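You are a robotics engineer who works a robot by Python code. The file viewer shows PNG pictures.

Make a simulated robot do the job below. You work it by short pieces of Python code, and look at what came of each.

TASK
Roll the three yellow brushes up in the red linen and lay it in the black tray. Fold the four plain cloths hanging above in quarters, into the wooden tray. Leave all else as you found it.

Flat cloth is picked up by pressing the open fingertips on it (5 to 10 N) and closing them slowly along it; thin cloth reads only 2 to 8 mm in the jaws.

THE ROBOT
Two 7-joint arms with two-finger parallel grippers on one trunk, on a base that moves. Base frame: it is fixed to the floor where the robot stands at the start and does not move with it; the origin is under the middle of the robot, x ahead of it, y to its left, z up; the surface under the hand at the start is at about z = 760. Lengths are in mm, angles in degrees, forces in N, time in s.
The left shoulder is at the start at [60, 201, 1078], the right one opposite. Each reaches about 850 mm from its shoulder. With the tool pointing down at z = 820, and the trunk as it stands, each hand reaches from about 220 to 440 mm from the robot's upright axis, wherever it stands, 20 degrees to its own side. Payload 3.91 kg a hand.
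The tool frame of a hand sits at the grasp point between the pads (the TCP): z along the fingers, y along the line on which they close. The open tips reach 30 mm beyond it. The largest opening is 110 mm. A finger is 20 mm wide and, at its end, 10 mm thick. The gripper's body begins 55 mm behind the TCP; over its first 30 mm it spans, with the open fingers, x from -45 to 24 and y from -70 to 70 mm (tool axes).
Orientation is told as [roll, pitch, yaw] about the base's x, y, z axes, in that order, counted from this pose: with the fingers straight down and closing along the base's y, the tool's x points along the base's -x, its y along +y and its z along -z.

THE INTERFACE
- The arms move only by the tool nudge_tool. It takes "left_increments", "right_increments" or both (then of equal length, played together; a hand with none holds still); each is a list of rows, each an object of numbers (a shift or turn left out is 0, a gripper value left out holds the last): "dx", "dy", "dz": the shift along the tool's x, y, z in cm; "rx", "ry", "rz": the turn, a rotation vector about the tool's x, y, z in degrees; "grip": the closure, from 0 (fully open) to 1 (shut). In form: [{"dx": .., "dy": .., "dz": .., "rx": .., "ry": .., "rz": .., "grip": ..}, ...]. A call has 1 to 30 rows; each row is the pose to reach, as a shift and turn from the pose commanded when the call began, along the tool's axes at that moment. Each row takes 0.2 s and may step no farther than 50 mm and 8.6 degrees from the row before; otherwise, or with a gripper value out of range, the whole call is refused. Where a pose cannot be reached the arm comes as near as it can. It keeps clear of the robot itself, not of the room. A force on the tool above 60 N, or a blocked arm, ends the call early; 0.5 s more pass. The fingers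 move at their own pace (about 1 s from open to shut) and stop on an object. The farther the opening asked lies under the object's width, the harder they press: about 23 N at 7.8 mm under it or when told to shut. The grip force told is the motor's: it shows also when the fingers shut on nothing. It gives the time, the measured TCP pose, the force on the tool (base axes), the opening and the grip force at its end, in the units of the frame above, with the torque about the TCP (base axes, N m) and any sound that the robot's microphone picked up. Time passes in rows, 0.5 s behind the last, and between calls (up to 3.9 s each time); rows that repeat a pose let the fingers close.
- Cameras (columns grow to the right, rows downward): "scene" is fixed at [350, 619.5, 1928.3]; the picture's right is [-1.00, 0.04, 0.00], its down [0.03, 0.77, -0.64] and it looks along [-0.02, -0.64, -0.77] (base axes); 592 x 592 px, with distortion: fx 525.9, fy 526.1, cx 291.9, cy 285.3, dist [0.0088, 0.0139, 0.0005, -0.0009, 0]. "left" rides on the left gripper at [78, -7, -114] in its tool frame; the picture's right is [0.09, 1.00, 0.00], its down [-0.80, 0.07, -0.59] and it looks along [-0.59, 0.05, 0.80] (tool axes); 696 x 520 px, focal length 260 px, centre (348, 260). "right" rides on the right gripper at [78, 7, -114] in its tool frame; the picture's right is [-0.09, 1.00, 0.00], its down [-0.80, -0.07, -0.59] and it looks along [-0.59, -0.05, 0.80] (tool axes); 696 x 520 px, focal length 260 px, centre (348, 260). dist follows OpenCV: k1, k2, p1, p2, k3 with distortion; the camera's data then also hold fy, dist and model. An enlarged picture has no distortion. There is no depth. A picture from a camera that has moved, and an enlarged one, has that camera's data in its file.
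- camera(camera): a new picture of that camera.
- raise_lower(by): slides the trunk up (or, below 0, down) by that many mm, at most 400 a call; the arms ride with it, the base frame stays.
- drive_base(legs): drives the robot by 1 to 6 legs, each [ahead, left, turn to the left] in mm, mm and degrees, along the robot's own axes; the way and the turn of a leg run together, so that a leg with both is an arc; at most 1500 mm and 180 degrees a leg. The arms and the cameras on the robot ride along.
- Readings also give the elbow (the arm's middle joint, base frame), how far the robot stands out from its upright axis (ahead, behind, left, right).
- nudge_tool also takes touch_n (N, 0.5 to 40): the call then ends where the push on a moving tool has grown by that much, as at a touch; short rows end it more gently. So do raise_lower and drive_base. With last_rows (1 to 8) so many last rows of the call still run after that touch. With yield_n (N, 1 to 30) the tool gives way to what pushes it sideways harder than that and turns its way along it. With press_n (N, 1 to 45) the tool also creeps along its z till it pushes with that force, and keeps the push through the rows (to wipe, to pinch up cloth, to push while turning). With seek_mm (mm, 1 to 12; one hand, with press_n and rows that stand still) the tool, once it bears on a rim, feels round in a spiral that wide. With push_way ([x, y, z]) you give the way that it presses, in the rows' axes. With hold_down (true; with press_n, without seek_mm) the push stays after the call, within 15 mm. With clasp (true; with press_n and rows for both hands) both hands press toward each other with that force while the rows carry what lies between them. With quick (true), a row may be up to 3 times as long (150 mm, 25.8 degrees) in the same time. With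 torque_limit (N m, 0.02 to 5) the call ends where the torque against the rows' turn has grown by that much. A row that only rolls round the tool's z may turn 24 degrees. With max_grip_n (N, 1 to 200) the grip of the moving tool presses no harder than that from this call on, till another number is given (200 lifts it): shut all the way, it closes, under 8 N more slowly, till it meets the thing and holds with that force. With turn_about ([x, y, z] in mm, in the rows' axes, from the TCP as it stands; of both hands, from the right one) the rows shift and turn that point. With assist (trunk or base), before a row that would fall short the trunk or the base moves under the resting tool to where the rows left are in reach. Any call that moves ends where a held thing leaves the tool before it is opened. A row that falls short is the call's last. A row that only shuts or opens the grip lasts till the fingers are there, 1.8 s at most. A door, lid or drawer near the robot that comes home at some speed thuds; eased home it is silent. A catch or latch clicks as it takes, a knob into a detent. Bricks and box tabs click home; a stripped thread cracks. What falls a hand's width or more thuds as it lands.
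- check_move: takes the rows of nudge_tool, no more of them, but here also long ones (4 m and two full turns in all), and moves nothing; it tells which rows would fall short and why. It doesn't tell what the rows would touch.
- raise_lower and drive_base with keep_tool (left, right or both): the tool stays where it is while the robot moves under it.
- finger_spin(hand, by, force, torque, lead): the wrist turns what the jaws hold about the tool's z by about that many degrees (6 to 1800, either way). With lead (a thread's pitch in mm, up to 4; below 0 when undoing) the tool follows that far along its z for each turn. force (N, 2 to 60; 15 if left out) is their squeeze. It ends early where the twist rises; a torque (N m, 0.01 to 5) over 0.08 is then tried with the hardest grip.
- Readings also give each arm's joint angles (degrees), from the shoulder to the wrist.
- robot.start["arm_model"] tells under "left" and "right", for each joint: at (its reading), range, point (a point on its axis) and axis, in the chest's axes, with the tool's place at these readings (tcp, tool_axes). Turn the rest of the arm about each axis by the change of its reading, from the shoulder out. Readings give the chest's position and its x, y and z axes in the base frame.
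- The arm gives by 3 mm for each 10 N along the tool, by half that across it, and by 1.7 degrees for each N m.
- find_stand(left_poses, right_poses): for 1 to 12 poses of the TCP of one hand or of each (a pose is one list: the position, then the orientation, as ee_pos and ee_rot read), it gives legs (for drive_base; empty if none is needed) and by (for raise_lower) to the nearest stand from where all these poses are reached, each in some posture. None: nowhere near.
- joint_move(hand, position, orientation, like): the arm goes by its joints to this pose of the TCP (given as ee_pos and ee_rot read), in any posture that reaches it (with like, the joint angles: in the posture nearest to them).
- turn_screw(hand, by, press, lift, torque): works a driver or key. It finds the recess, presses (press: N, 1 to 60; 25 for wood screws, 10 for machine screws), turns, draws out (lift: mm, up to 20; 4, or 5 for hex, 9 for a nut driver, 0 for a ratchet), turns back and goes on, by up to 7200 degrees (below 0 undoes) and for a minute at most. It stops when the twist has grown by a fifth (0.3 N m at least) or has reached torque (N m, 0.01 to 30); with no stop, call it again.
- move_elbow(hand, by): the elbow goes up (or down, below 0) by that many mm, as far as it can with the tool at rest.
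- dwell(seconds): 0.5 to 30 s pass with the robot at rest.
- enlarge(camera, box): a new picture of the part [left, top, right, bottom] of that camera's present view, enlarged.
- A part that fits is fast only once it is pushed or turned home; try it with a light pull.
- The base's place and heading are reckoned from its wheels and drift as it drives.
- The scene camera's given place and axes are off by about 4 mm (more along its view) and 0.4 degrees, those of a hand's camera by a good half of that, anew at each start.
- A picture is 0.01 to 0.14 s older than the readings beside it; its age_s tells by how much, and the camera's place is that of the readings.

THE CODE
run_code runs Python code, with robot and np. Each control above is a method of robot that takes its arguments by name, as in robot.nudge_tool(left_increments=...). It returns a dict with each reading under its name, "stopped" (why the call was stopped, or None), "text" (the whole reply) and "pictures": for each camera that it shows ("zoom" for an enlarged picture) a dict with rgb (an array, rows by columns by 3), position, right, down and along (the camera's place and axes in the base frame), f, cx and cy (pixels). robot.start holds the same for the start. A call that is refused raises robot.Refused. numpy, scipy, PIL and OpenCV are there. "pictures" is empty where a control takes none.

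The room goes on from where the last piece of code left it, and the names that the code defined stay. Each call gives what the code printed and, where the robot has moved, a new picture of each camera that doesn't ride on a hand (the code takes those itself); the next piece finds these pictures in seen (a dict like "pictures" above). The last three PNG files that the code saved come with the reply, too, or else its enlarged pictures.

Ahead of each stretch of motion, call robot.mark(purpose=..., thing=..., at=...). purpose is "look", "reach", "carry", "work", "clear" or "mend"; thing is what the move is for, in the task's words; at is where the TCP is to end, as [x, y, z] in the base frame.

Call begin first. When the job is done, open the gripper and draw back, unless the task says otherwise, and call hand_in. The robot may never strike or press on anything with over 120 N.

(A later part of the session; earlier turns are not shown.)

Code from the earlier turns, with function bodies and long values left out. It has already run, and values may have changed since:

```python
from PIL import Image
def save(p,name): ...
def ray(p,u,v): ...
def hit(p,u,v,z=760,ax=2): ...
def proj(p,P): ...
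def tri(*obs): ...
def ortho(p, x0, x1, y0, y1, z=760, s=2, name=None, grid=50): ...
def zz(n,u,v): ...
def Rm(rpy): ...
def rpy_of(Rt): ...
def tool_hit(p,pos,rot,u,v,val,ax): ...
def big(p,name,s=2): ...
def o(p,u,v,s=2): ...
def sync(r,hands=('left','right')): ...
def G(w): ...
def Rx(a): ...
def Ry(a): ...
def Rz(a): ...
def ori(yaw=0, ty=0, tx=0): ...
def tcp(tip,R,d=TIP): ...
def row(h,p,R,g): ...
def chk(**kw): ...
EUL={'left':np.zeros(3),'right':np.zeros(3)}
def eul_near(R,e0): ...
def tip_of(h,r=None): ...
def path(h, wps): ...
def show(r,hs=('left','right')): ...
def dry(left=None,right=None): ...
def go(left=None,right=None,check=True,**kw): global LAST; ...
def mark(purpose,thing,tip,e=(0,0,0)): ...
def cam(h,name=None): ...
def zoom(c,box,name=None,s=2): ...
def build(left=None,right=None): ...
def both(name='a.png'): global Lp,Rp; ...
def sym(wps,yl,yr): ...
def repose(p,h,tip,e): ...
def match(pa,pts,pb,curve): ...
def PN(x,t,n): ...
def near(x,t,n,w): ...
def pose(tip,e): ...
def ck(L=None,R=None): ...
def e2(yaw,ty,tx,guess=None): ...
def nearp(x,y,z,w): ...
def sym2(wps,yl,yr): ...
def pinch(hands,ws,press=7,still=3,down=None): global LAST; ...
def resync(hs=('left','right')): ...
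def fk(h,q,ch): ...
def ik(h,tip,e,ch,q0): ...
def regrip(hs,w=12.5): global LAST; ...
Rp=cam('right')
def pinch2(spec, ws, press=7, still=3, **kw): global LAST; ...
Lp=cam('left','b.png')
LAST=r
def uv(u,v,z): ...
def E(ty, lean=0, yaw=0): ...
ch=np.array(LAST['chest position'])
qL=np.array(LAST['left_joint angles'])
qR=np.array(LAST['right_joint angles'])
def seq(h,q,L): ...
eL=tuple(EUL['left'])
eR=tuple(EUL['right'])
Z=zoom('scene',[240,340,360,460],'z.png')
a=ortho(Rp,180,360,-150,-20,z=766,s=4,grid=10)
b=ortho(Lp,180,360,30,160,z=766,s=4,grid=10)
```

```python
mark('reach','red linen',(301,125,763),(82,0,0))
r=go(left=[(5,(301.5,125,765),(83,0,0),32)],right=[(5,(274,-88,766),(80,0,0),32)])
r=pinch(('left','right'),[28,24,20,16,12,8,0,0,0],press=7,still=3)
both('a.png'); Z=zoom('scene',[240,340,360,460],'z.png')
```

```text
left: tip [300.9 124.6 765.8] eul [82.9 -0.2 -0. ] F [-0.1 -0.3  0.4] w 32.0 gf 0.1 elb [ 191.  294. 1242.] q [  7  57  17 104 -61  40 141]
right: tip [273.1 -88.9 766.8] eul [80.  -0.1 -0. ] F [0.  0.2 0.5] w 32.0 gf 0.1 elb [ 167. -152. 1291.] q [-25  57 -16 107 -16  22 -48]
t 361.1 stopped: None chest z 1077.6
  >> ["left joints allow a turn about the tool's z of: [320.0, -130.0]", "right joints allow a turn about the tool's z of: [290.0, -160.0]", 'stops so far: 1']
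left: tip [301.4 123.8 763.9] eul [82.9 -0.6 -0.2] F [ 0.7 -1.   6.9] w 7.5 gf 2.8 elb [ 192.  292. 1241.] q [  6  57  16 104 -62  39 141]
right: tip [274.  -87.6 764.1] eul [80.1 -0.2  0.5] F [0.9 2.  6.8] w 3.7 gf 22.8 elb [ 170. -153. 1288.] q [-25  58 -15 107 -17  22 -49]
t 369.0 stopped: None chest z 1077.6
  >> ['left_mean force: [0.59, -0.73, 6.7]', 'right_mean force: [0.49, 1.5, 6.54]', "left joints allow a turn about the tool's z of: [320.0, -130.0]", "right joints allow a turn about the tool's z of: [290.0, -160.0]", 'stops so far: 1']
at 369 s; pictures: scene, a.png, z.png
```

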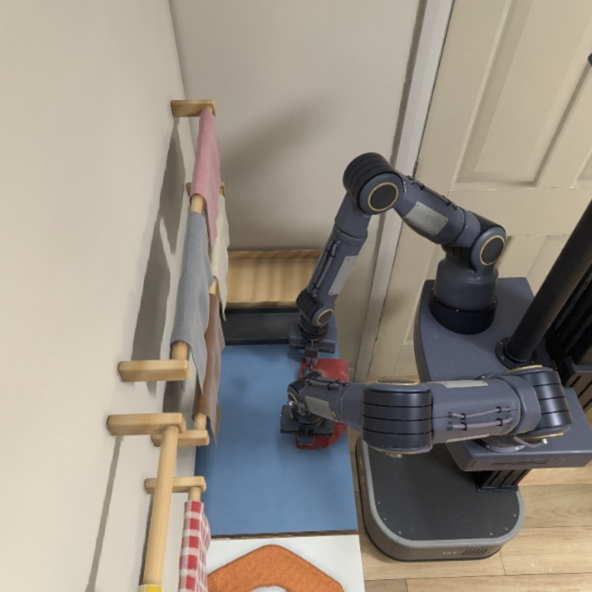

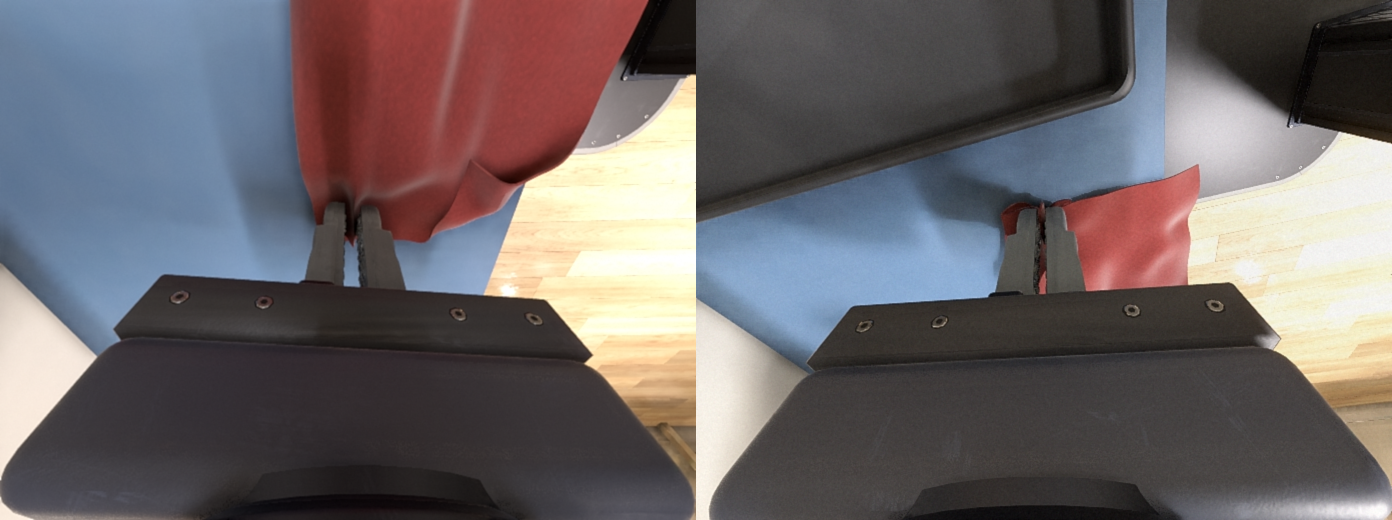

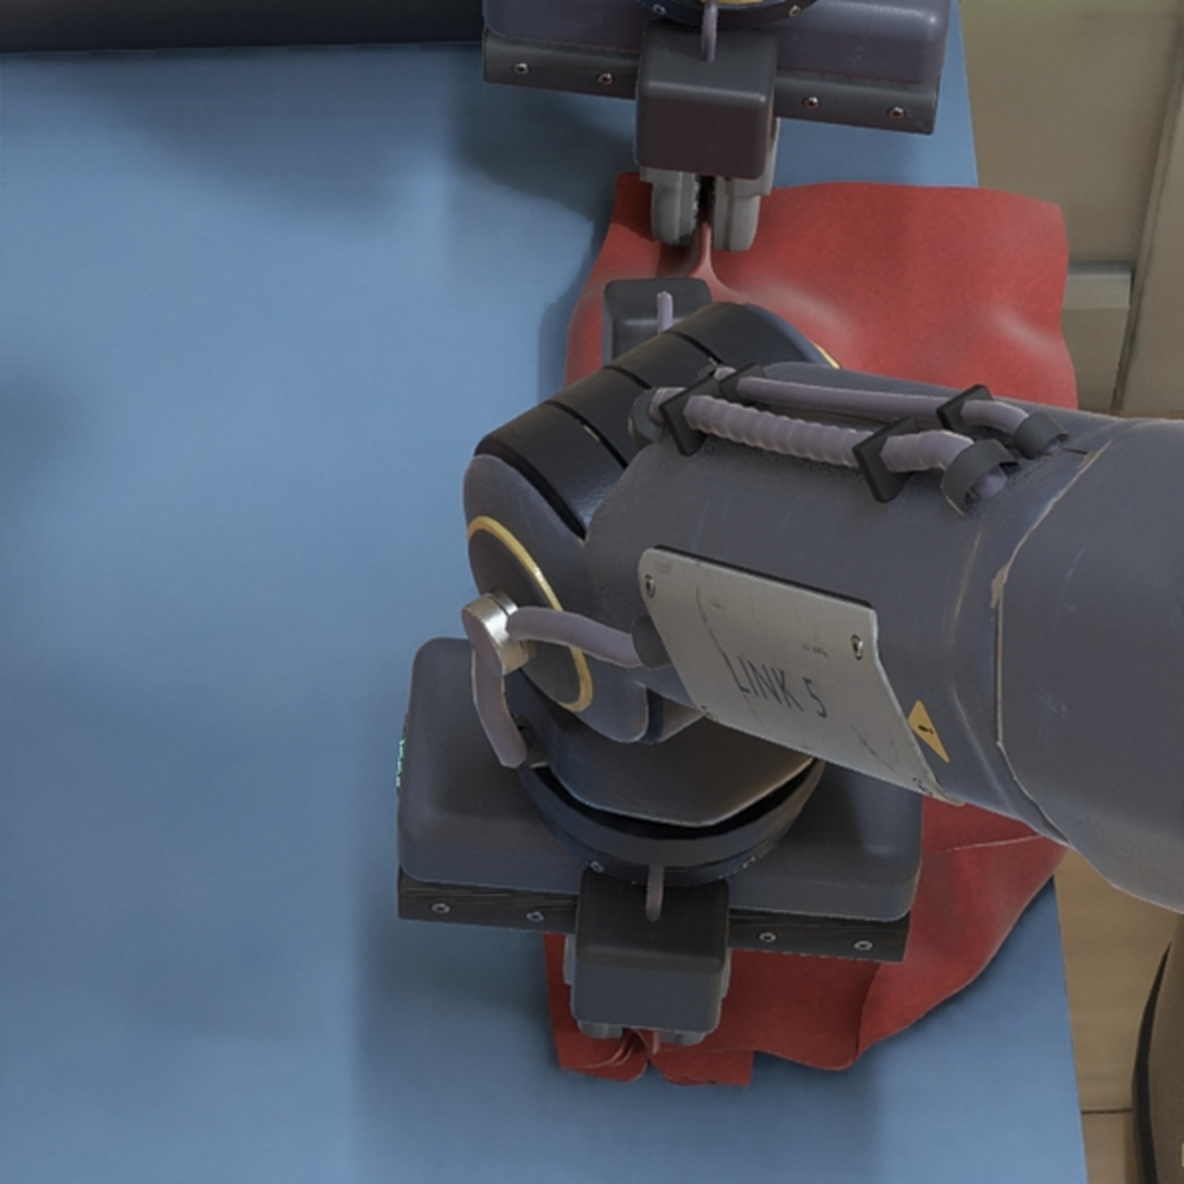

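```python
ZR=zoom('right',[290,170,410,260],'zr.png')
ZL=zoom('scene',[288,432,324,456],'zl.png')
```

```text
at 369 s; pictures: zr.png, zl.png
```

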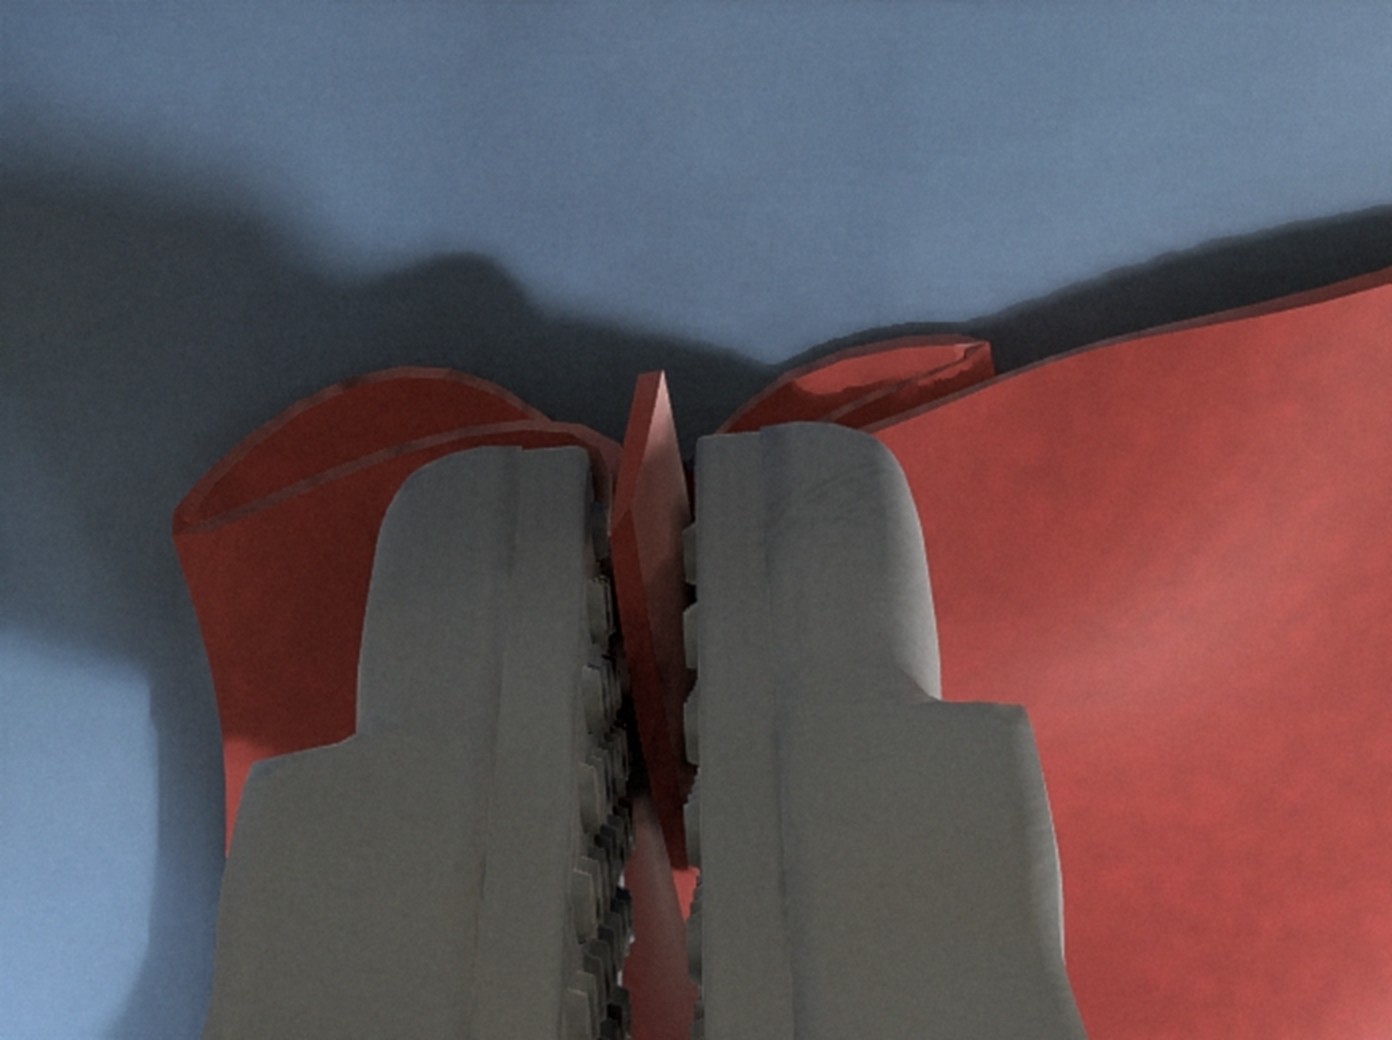

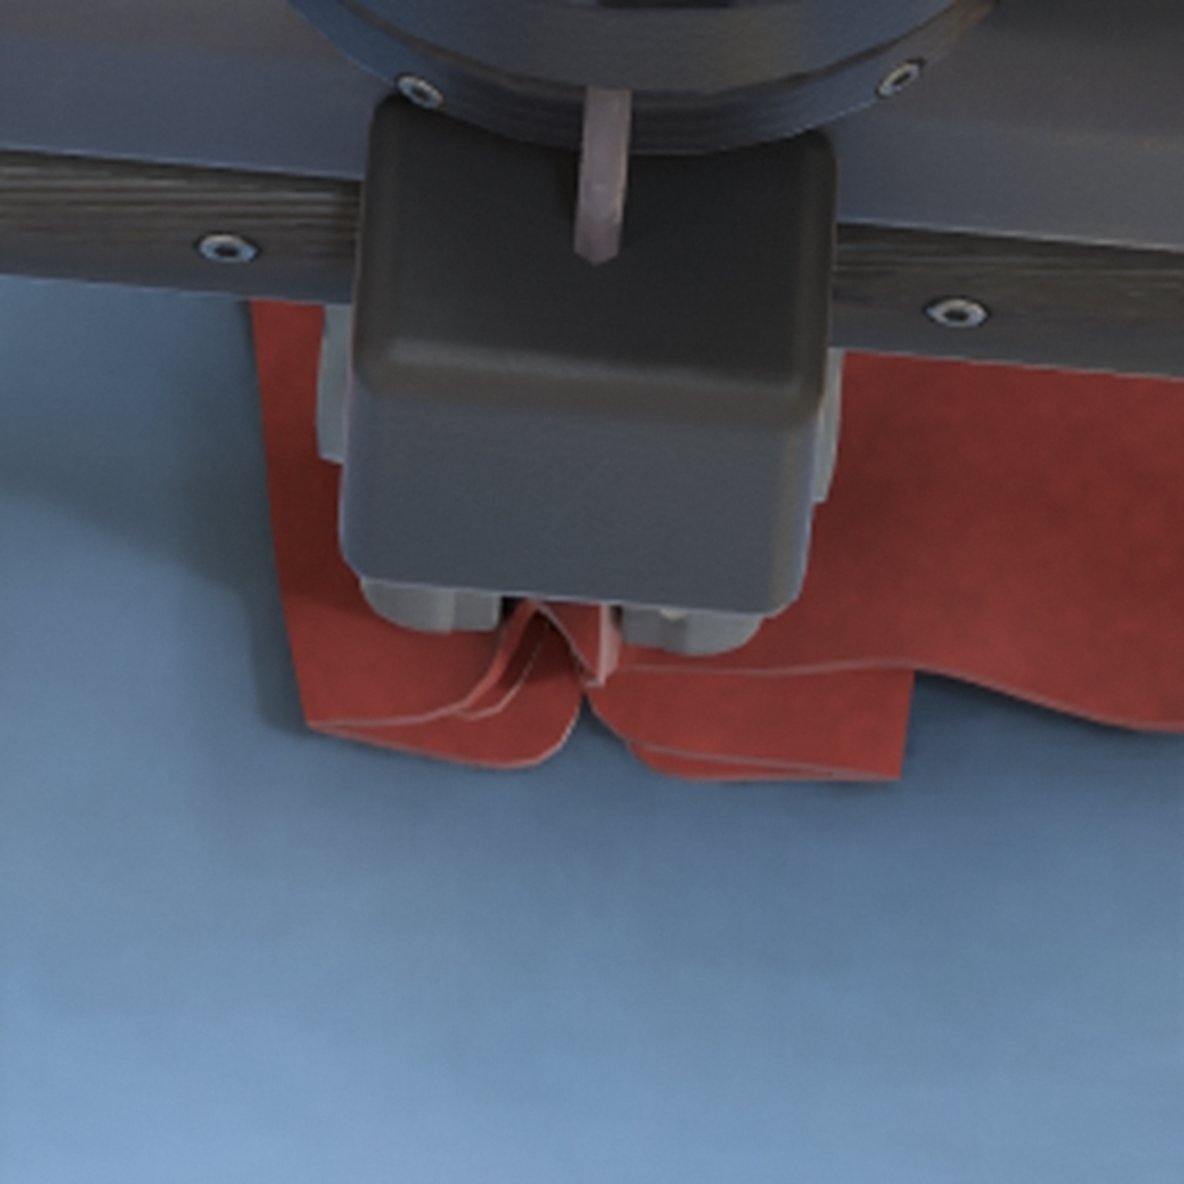

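```python
r=regrip(('left',))
ZL=zoom('scene',[288,432,324,456],'zl.png')
```

```text
left: tip [301.4 123.6 765. ] eul [82.8 -0.4 -0.6] F [ 0.2 -1.1  1.5] w 2.4 gf 22.6 elb [ 191.  294. 1241.] q [  7  57  17 104 -61  39 141]
t 371.3 stopped: None chest z 1077.6
  >> ['left_mean force: [0.28, -1.12, 1.42]', 'right_mean force: [0.94, 1.82, 6.85]', "left joints allow a turn about the tool's z of: [320.0, -130.0]", 'stops so far: 1']
at 371 s; pictures: scene, zl.png
```

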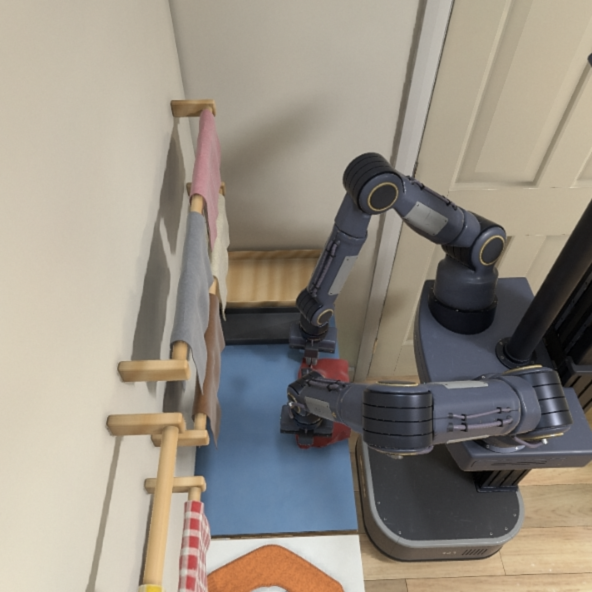

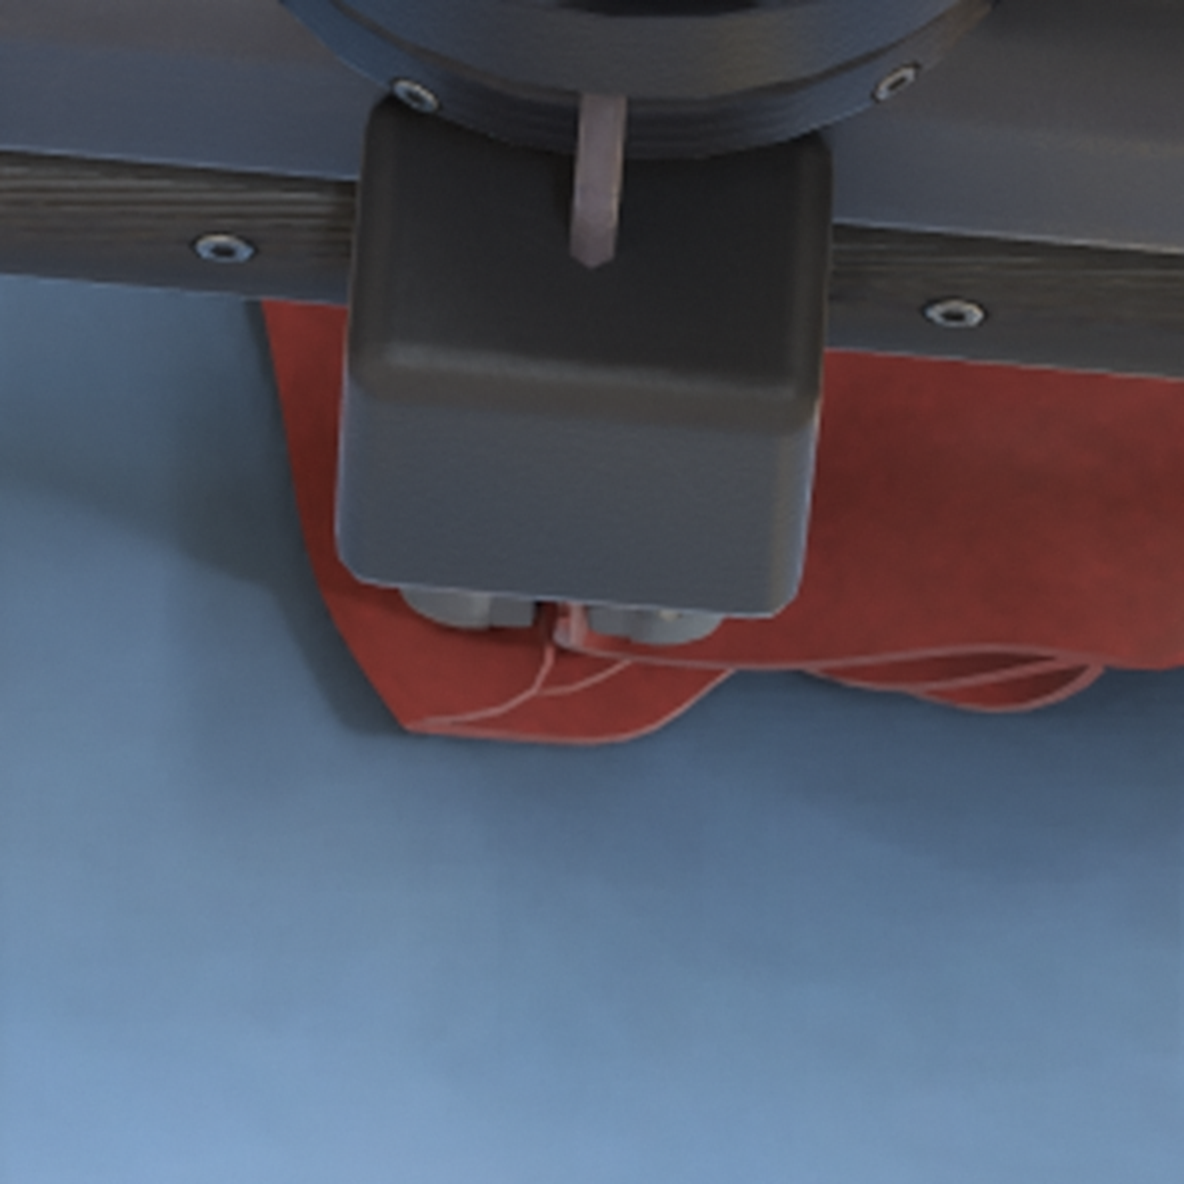

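```python
both('a.png'); Z=zoom('scene',[280,410,350,460],'z.png')
for n,(u,v,z) in dict(far=(405,728,763),near=(1102,668,765),mid=(600,742,761),flap=(538,692,764),b2=(1000,710,761)).items():
    print(n,hit(*o(ZL,u,v),z))
ortho(Lp,200,360,20,160,z=766,s=5,grid=10,name='o.png');
```

```text
far [313.4 137.5 763. ]
near [261.7 135.6 765. ]
mid [299.  138.2 761. ]
flap [303.5 135.5 764. ]
b2 [269.2 136.9 761. ]
at 371 s; pictures: a.png, z.png, o.png
```

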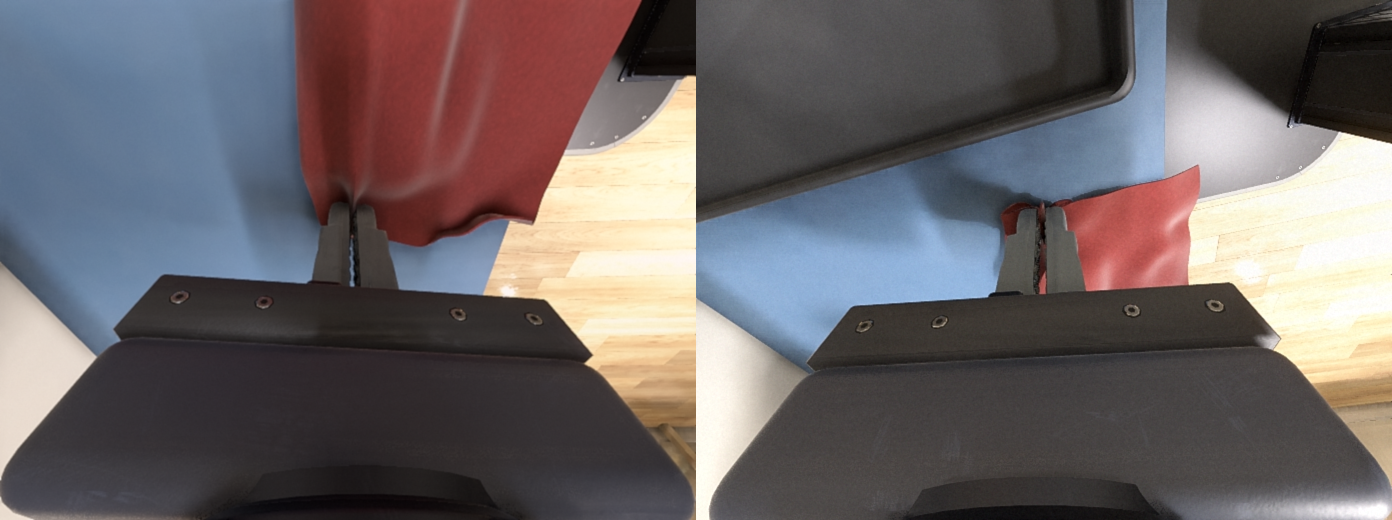

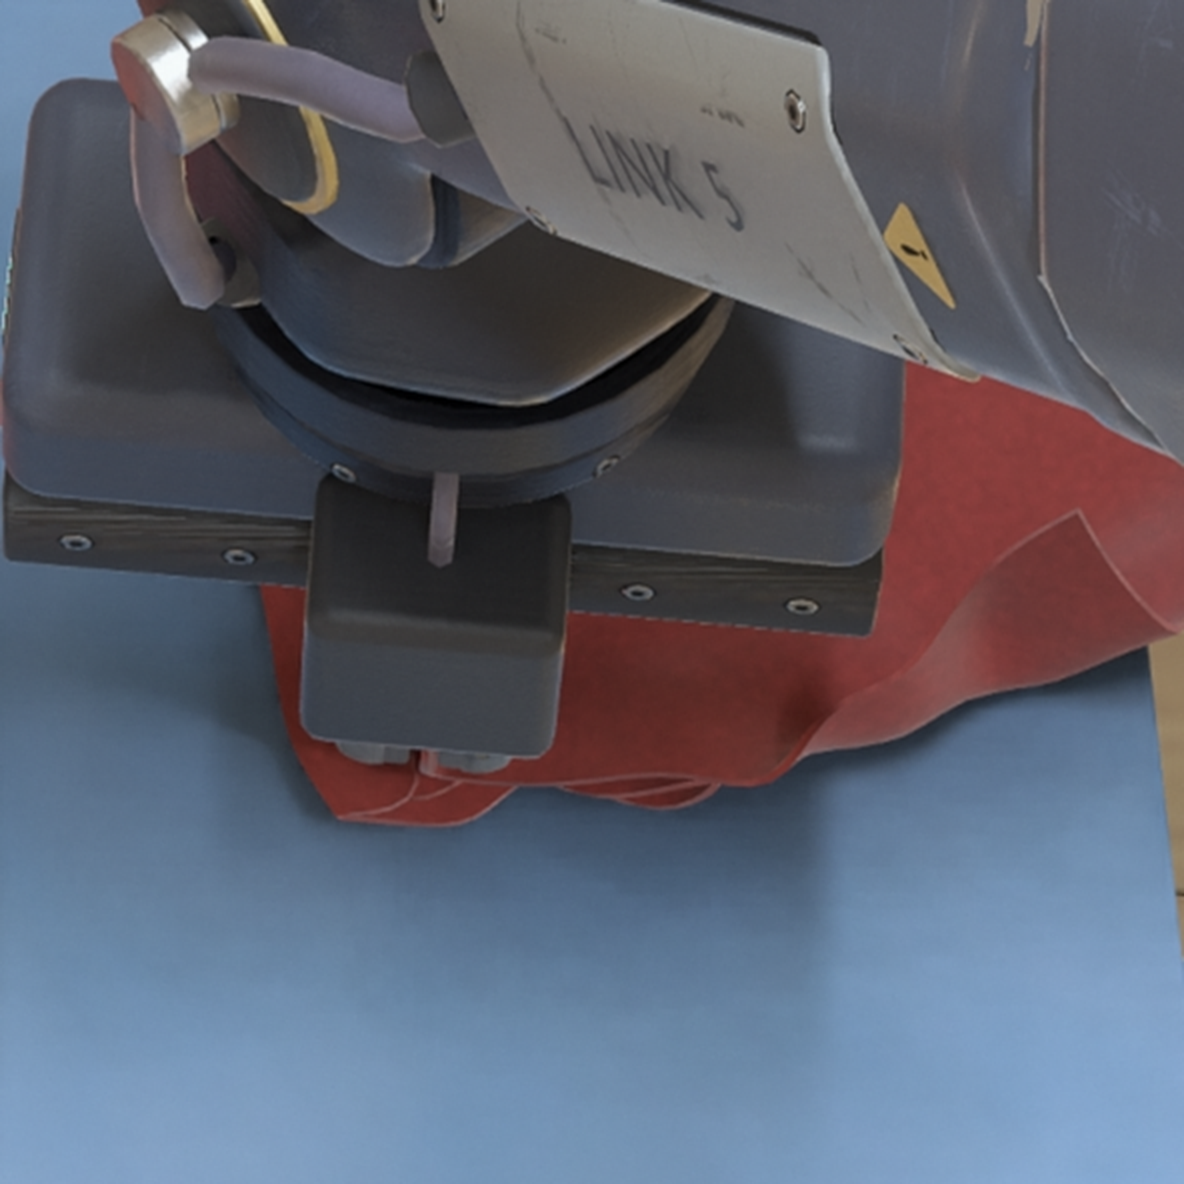

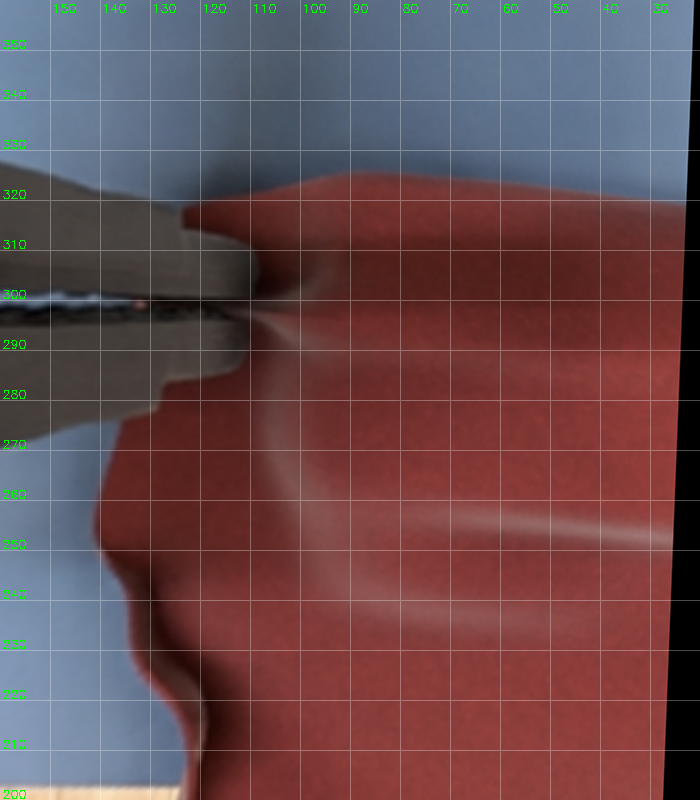

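```python
mark('mend','red linen',(291,124,764),(83,0,0))
r=go(left=[(3,(299,124,769),(83,0,0),30),(2,(292,124,770),(83,0,0),34)])
ZL=zoom('scene',[288,432,324,456],'zl.png')
```

```text
left: tip [291.6 124.8 769.8] eul [83.   0.3  0. ] F [ 0.2 -0.2  0.2] w 32.3 gf 0.1 elb [ 188.  293. 1248.] q [  6  56  17 106 -61  39 141]
t 372.6 stopped: None chest z 1077.6
  >> ["left joints allow a turn about the tool's z of: [320.0, -130.0]", 'stops so far: 1']
at 373 s; pictures: scene, zl.png
```

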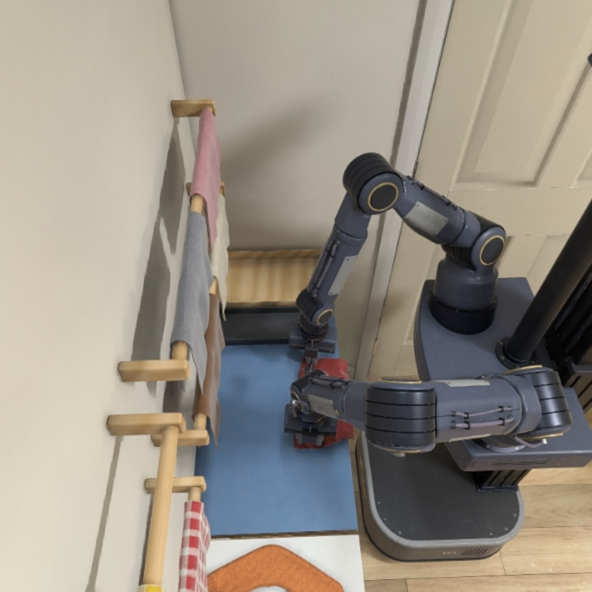

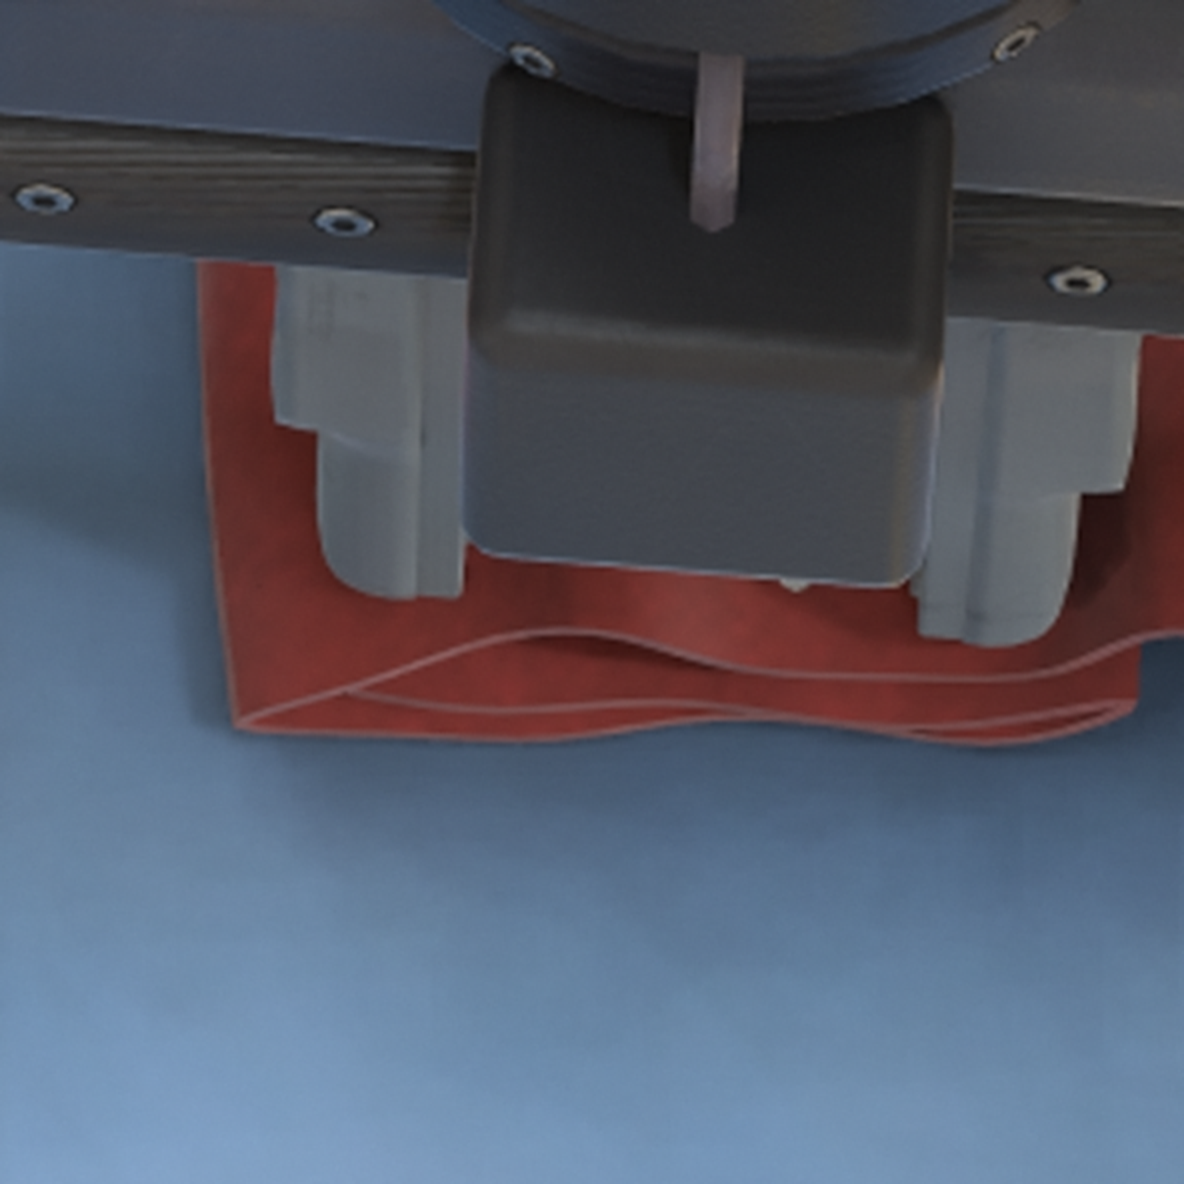

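```python
r=pinch(('left',),[30,26,22,18,14,0,0,0],press=8,still=4,down=(0,0,-3))
ZL=zoom('scene',[288,432,324,456],'zl.png')
```

```text
left: tip [292.2 123.8 763.8] eul [82.9 -0.1 -0.2] F [ 0.9 -1.8  7.5] w 3.7 gf 22.8 elb [ 191.  290. 1245.] q [  6  56  16 105 -61  38 142]
t 377.4 stopped: None chest z 1077.6
  >> ['left_mean force: [0.37, -0.7, 7.73]', 'right_mean force: [0.89, 1.89, 6.99]', "left joints allow a turn about the tool's z of: [320.0, -130.0]", 'stops so far: 1']
at 378 s; pictures: scene, zl.png
```

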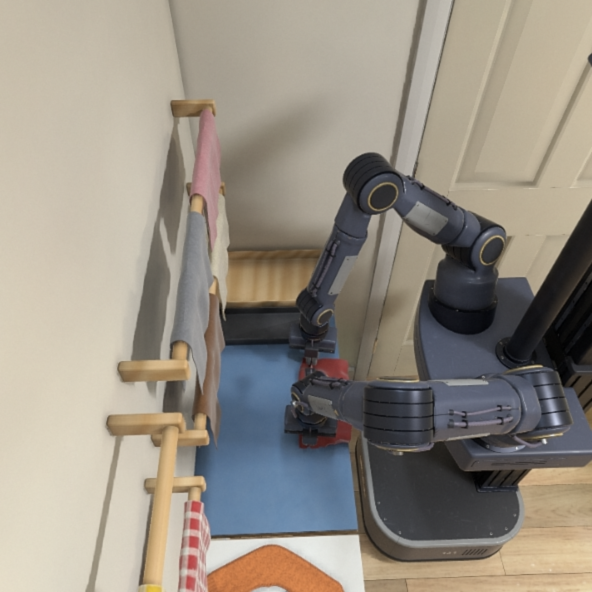

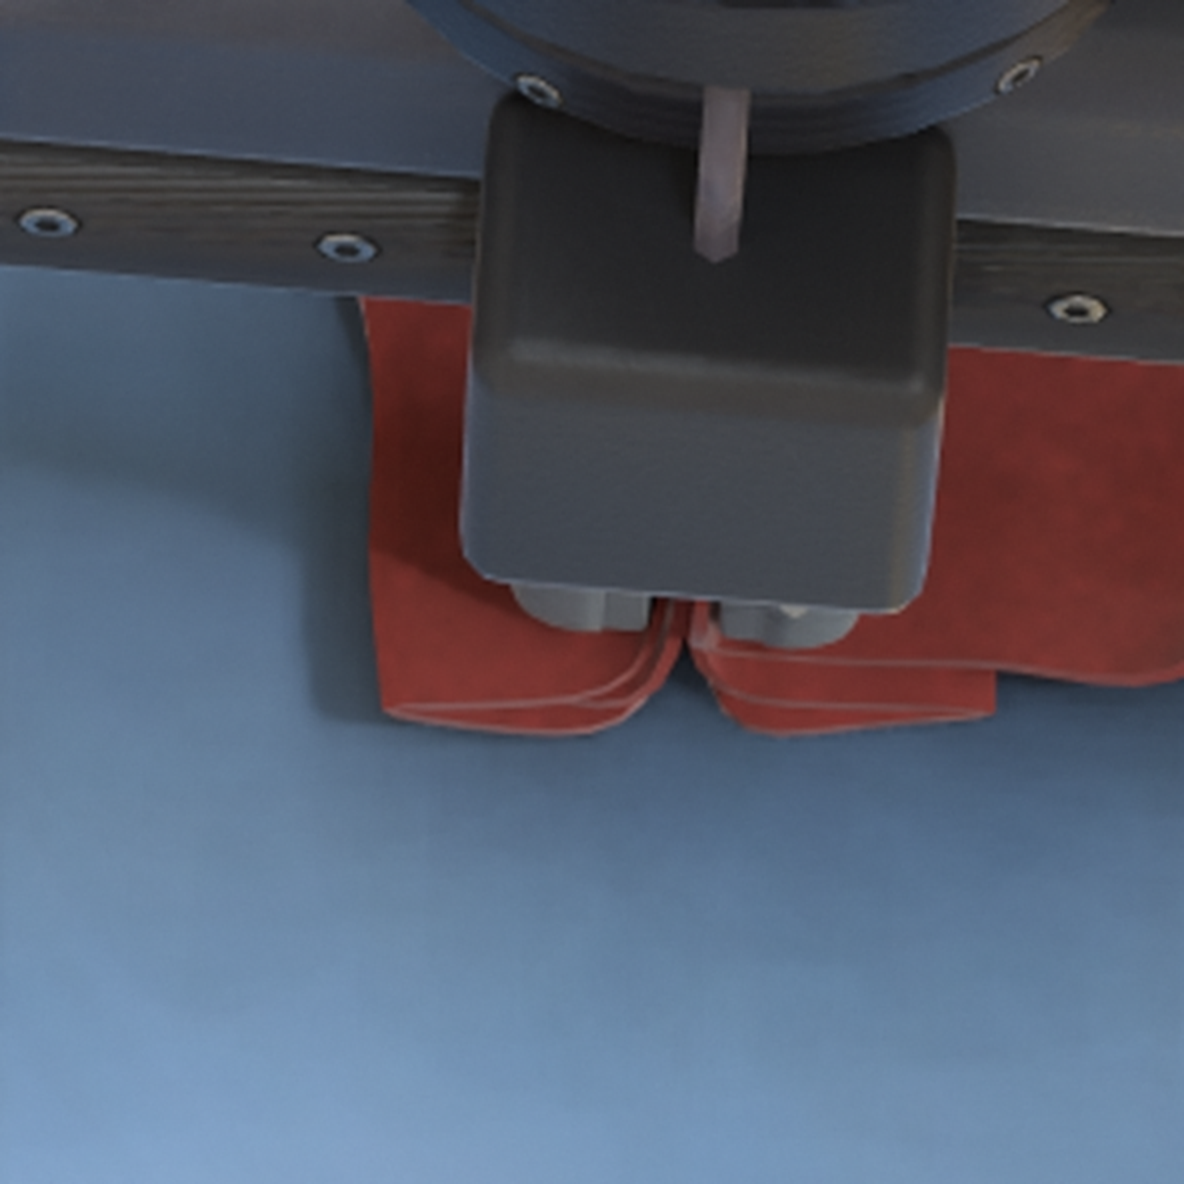

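```python
mark('carry','red linen',(470,-203,772),(0,-25,-20))
r=go(left=[(8,(294,122.5,825),(83,0,0),0)],right=[(8,(277,-86,825),(82,0,0),0)])
resync()
both('a.png'); Z=zoom('scene',[250,330,370,460],'z.png')
```

```text
left: tip [293.5 122.9 823.6] eul [82.9  0.2  0.5] F [ 0.1 -0.3 -0.4] w 3.7 gf 22.7 elb [ 162.  298. 1281.] q [  5  48  20 106 -54  45 137]
right: tip [276.2 -86.7 824. ] eul [81.6  0.2 -0.2] F [ 0.1  0.6 -0.4] w 3.7 gf 23.1 elb [ 137. -172. 1327.] q [-27  49 -14 108 -17  32 -50]
t 380.1 stopped: None chest z 1077.5
  >> ["left joints allow a turn about the tool's z of: [320.0, -130.0]", "right joints allow a turn about the tool's z of: [290.0, -160.0]", 'stops so far: 1']
at 382 s; pictures: scene, a.png, z.png
```

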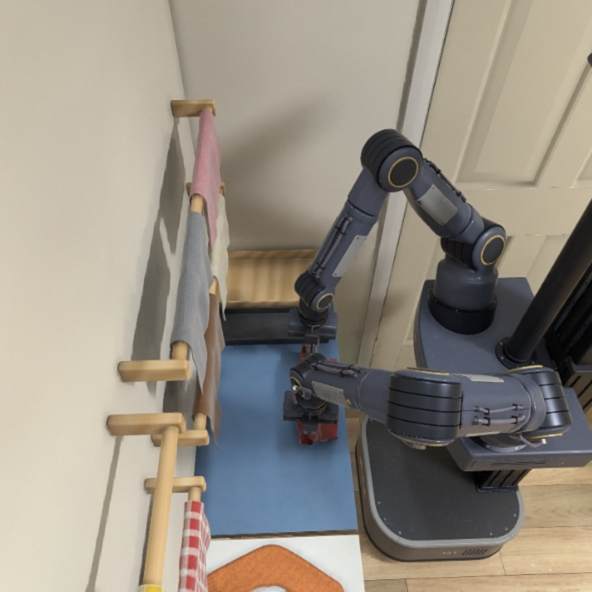

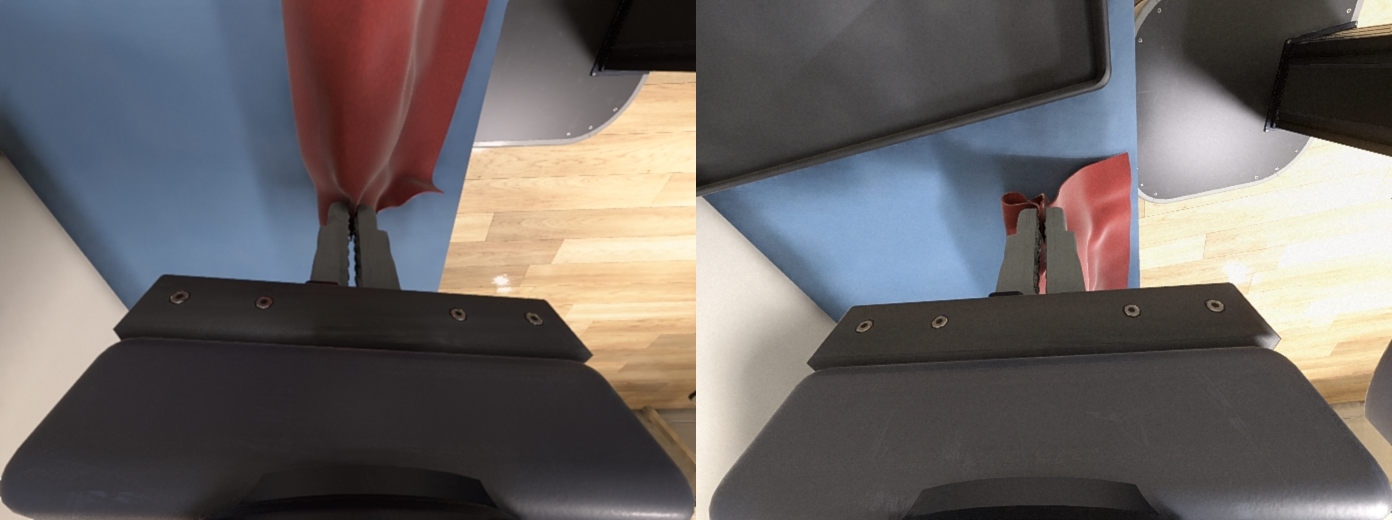

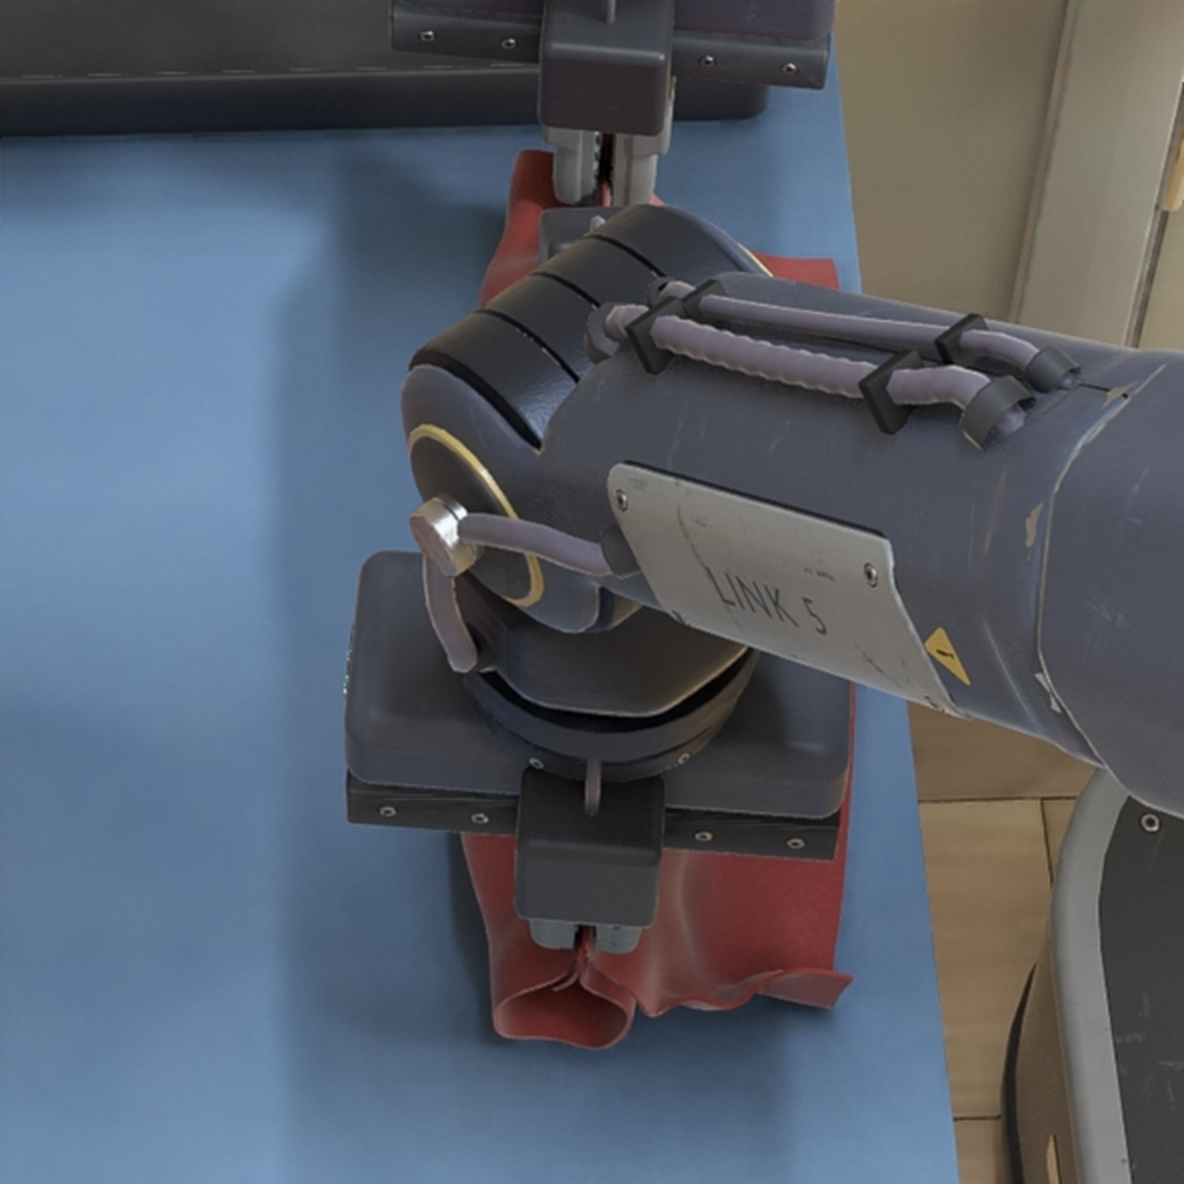

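```python
import itertools
HP=np.array([p for xs,ys,zs in [((-67,0),(-25,25),(-80,-140)),((-45,24),(-70,70),(-85,-160)),((60,105),(-28,28),(-120,-180)),((-47,47),(-47,47),(-190,-280))] for p in itertools.product(xs,ys,zs)],float)
def handpts(tip,e): return np.array(tip)+HP@ori(*e).T
def clear_x(tip,e,z0=1015):
    P=handpts(tip,e); Q=np.array([a+(b-a)*t for k in range(4) for a in P[8*k:8*k+8] for b in P[8*k:8*k+8] for t in (0,.25,.5,.75)])
    Q=Q[Q[:,2]>z0]; return round(Q[:,0].max()) if len(Q) else None
WL=[];WR=[]
for n,th,c,eL,eR in [(5,76,(298,-8,868),(-5,0),(0,0)),(6,51,(330,-90,886),(-16,-8),(-6,0)),(6,25,(354,-175,886),(-27,-16),(-13,0)),(7,0,(362,-250,884),(-32,-22),(-20,0))]:
    d=104.5*np.array([np.cos(np.radians(th)),np.sin(np.radians(th)),0]); c=np.array(c,float)
    a=e2(th-2,*eL); b=e2(th-3,*eR)
    WL.append((n,tuple(c+d),a,0)); WR.append((n,tuple(c-d),b,0)); print((c+d).round(),np.round(a),clear_x(c+d,a),(c-d).round(),np.round(b))
dry(left=WL,right=WR)
```

```text
[323.  93. 868.] [74. -5.  0.] 390 [ 273. -109.  868.] [73.  0.  0.]
[396.  -9. 886.] [ 47. -16.  -8.] 441 [ 264. -171.  886.] [48. -6.  0.]
[ 449. -131.  886.] [ 15. -26. -18.] 459 [ 259. -219.  886.] [ 22. -13.   0.]
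[ 466. -250.  884.] [-15. -29. -25.] 460 [ 258. -250.  884.] [ -3. -20.   0.]
check: every row is in reach
at 382 s; pictures: scene
```

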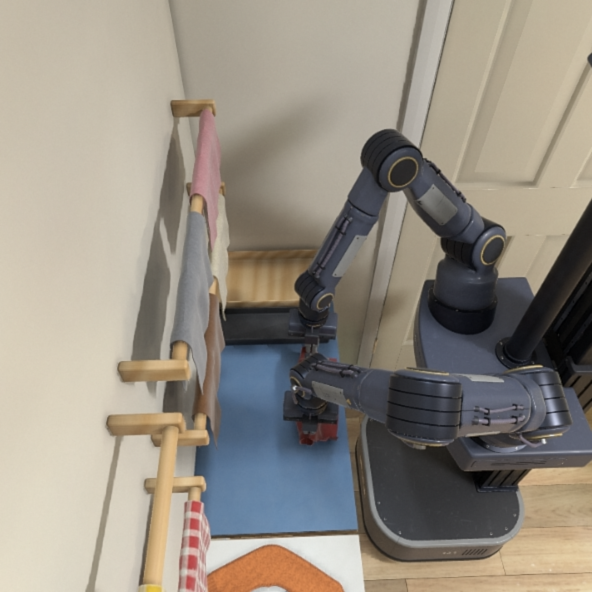

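```python
WL=[];WR=[]
for n,th,c,eL,eR in [(5,76,(298,-8,866),(-5,0),(0,0)),(6,51,(328,-90,882),(-18,-8),(-7,0)),(6,25,(352,-175,882),(-30,-14),(-15,0)),(7,0,(362,-248,882),(-36,-20),(-22,0))]:
    d=104.5*np.array([np.cos(np.radians(th)),np.sin(np.radians(th)),0]); c=np.array(c,float)
    a=(th-2,*eL); b=(th-3,*eR)
    WL.append((n,tuple(c+d),a,0)); WR.append((n,tuple(c-d),b,0)); print((c+d).round(),np.round(a),clear_x(c+d,a,1020))
r=go(left=WL,right=WR)
both('a.png'); Z=zoom('scene',[210,250,350,370],'z.png')
```

```text
[323.  93. 866.] [74 -5  0] 389
[394.  -9. 882.] [ 49 -18  -8] 434
[ 447. -131.  882.] [ 23 -30 -14] 446
[ 466. -248.  882.] [ -2 -36 -20] 446
left: tip [ 468.4 -246.6  883.6] eul [ -1.6 -36.1 -20.1] F [-0.7 -0.2 -0.3] w 3.7 gf 22.8 elb [ 202.   73. 1194.] q [-28  79  24  60 -85  38  95]
right: tip [ 258.1 -247.7  882.6] eul [ -2.5 -21.8   0.2] F [ 0.8  0.7 -0.4] w 3.7 gf 23.1 elb [  40. -246. 1386.] q [-27  26 -39 132  -1   2  -7]
t 388.1 stopped: None chest z 1077.3
  >> ["left joints allow a turn about the tool's z of: [260.0, -80.0]", "right joints allow a turn about the tool's z of: [260.0, -240.0]", 'stops so far: 1']
at 389 s; pictures: scene, a.png, z.png
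```

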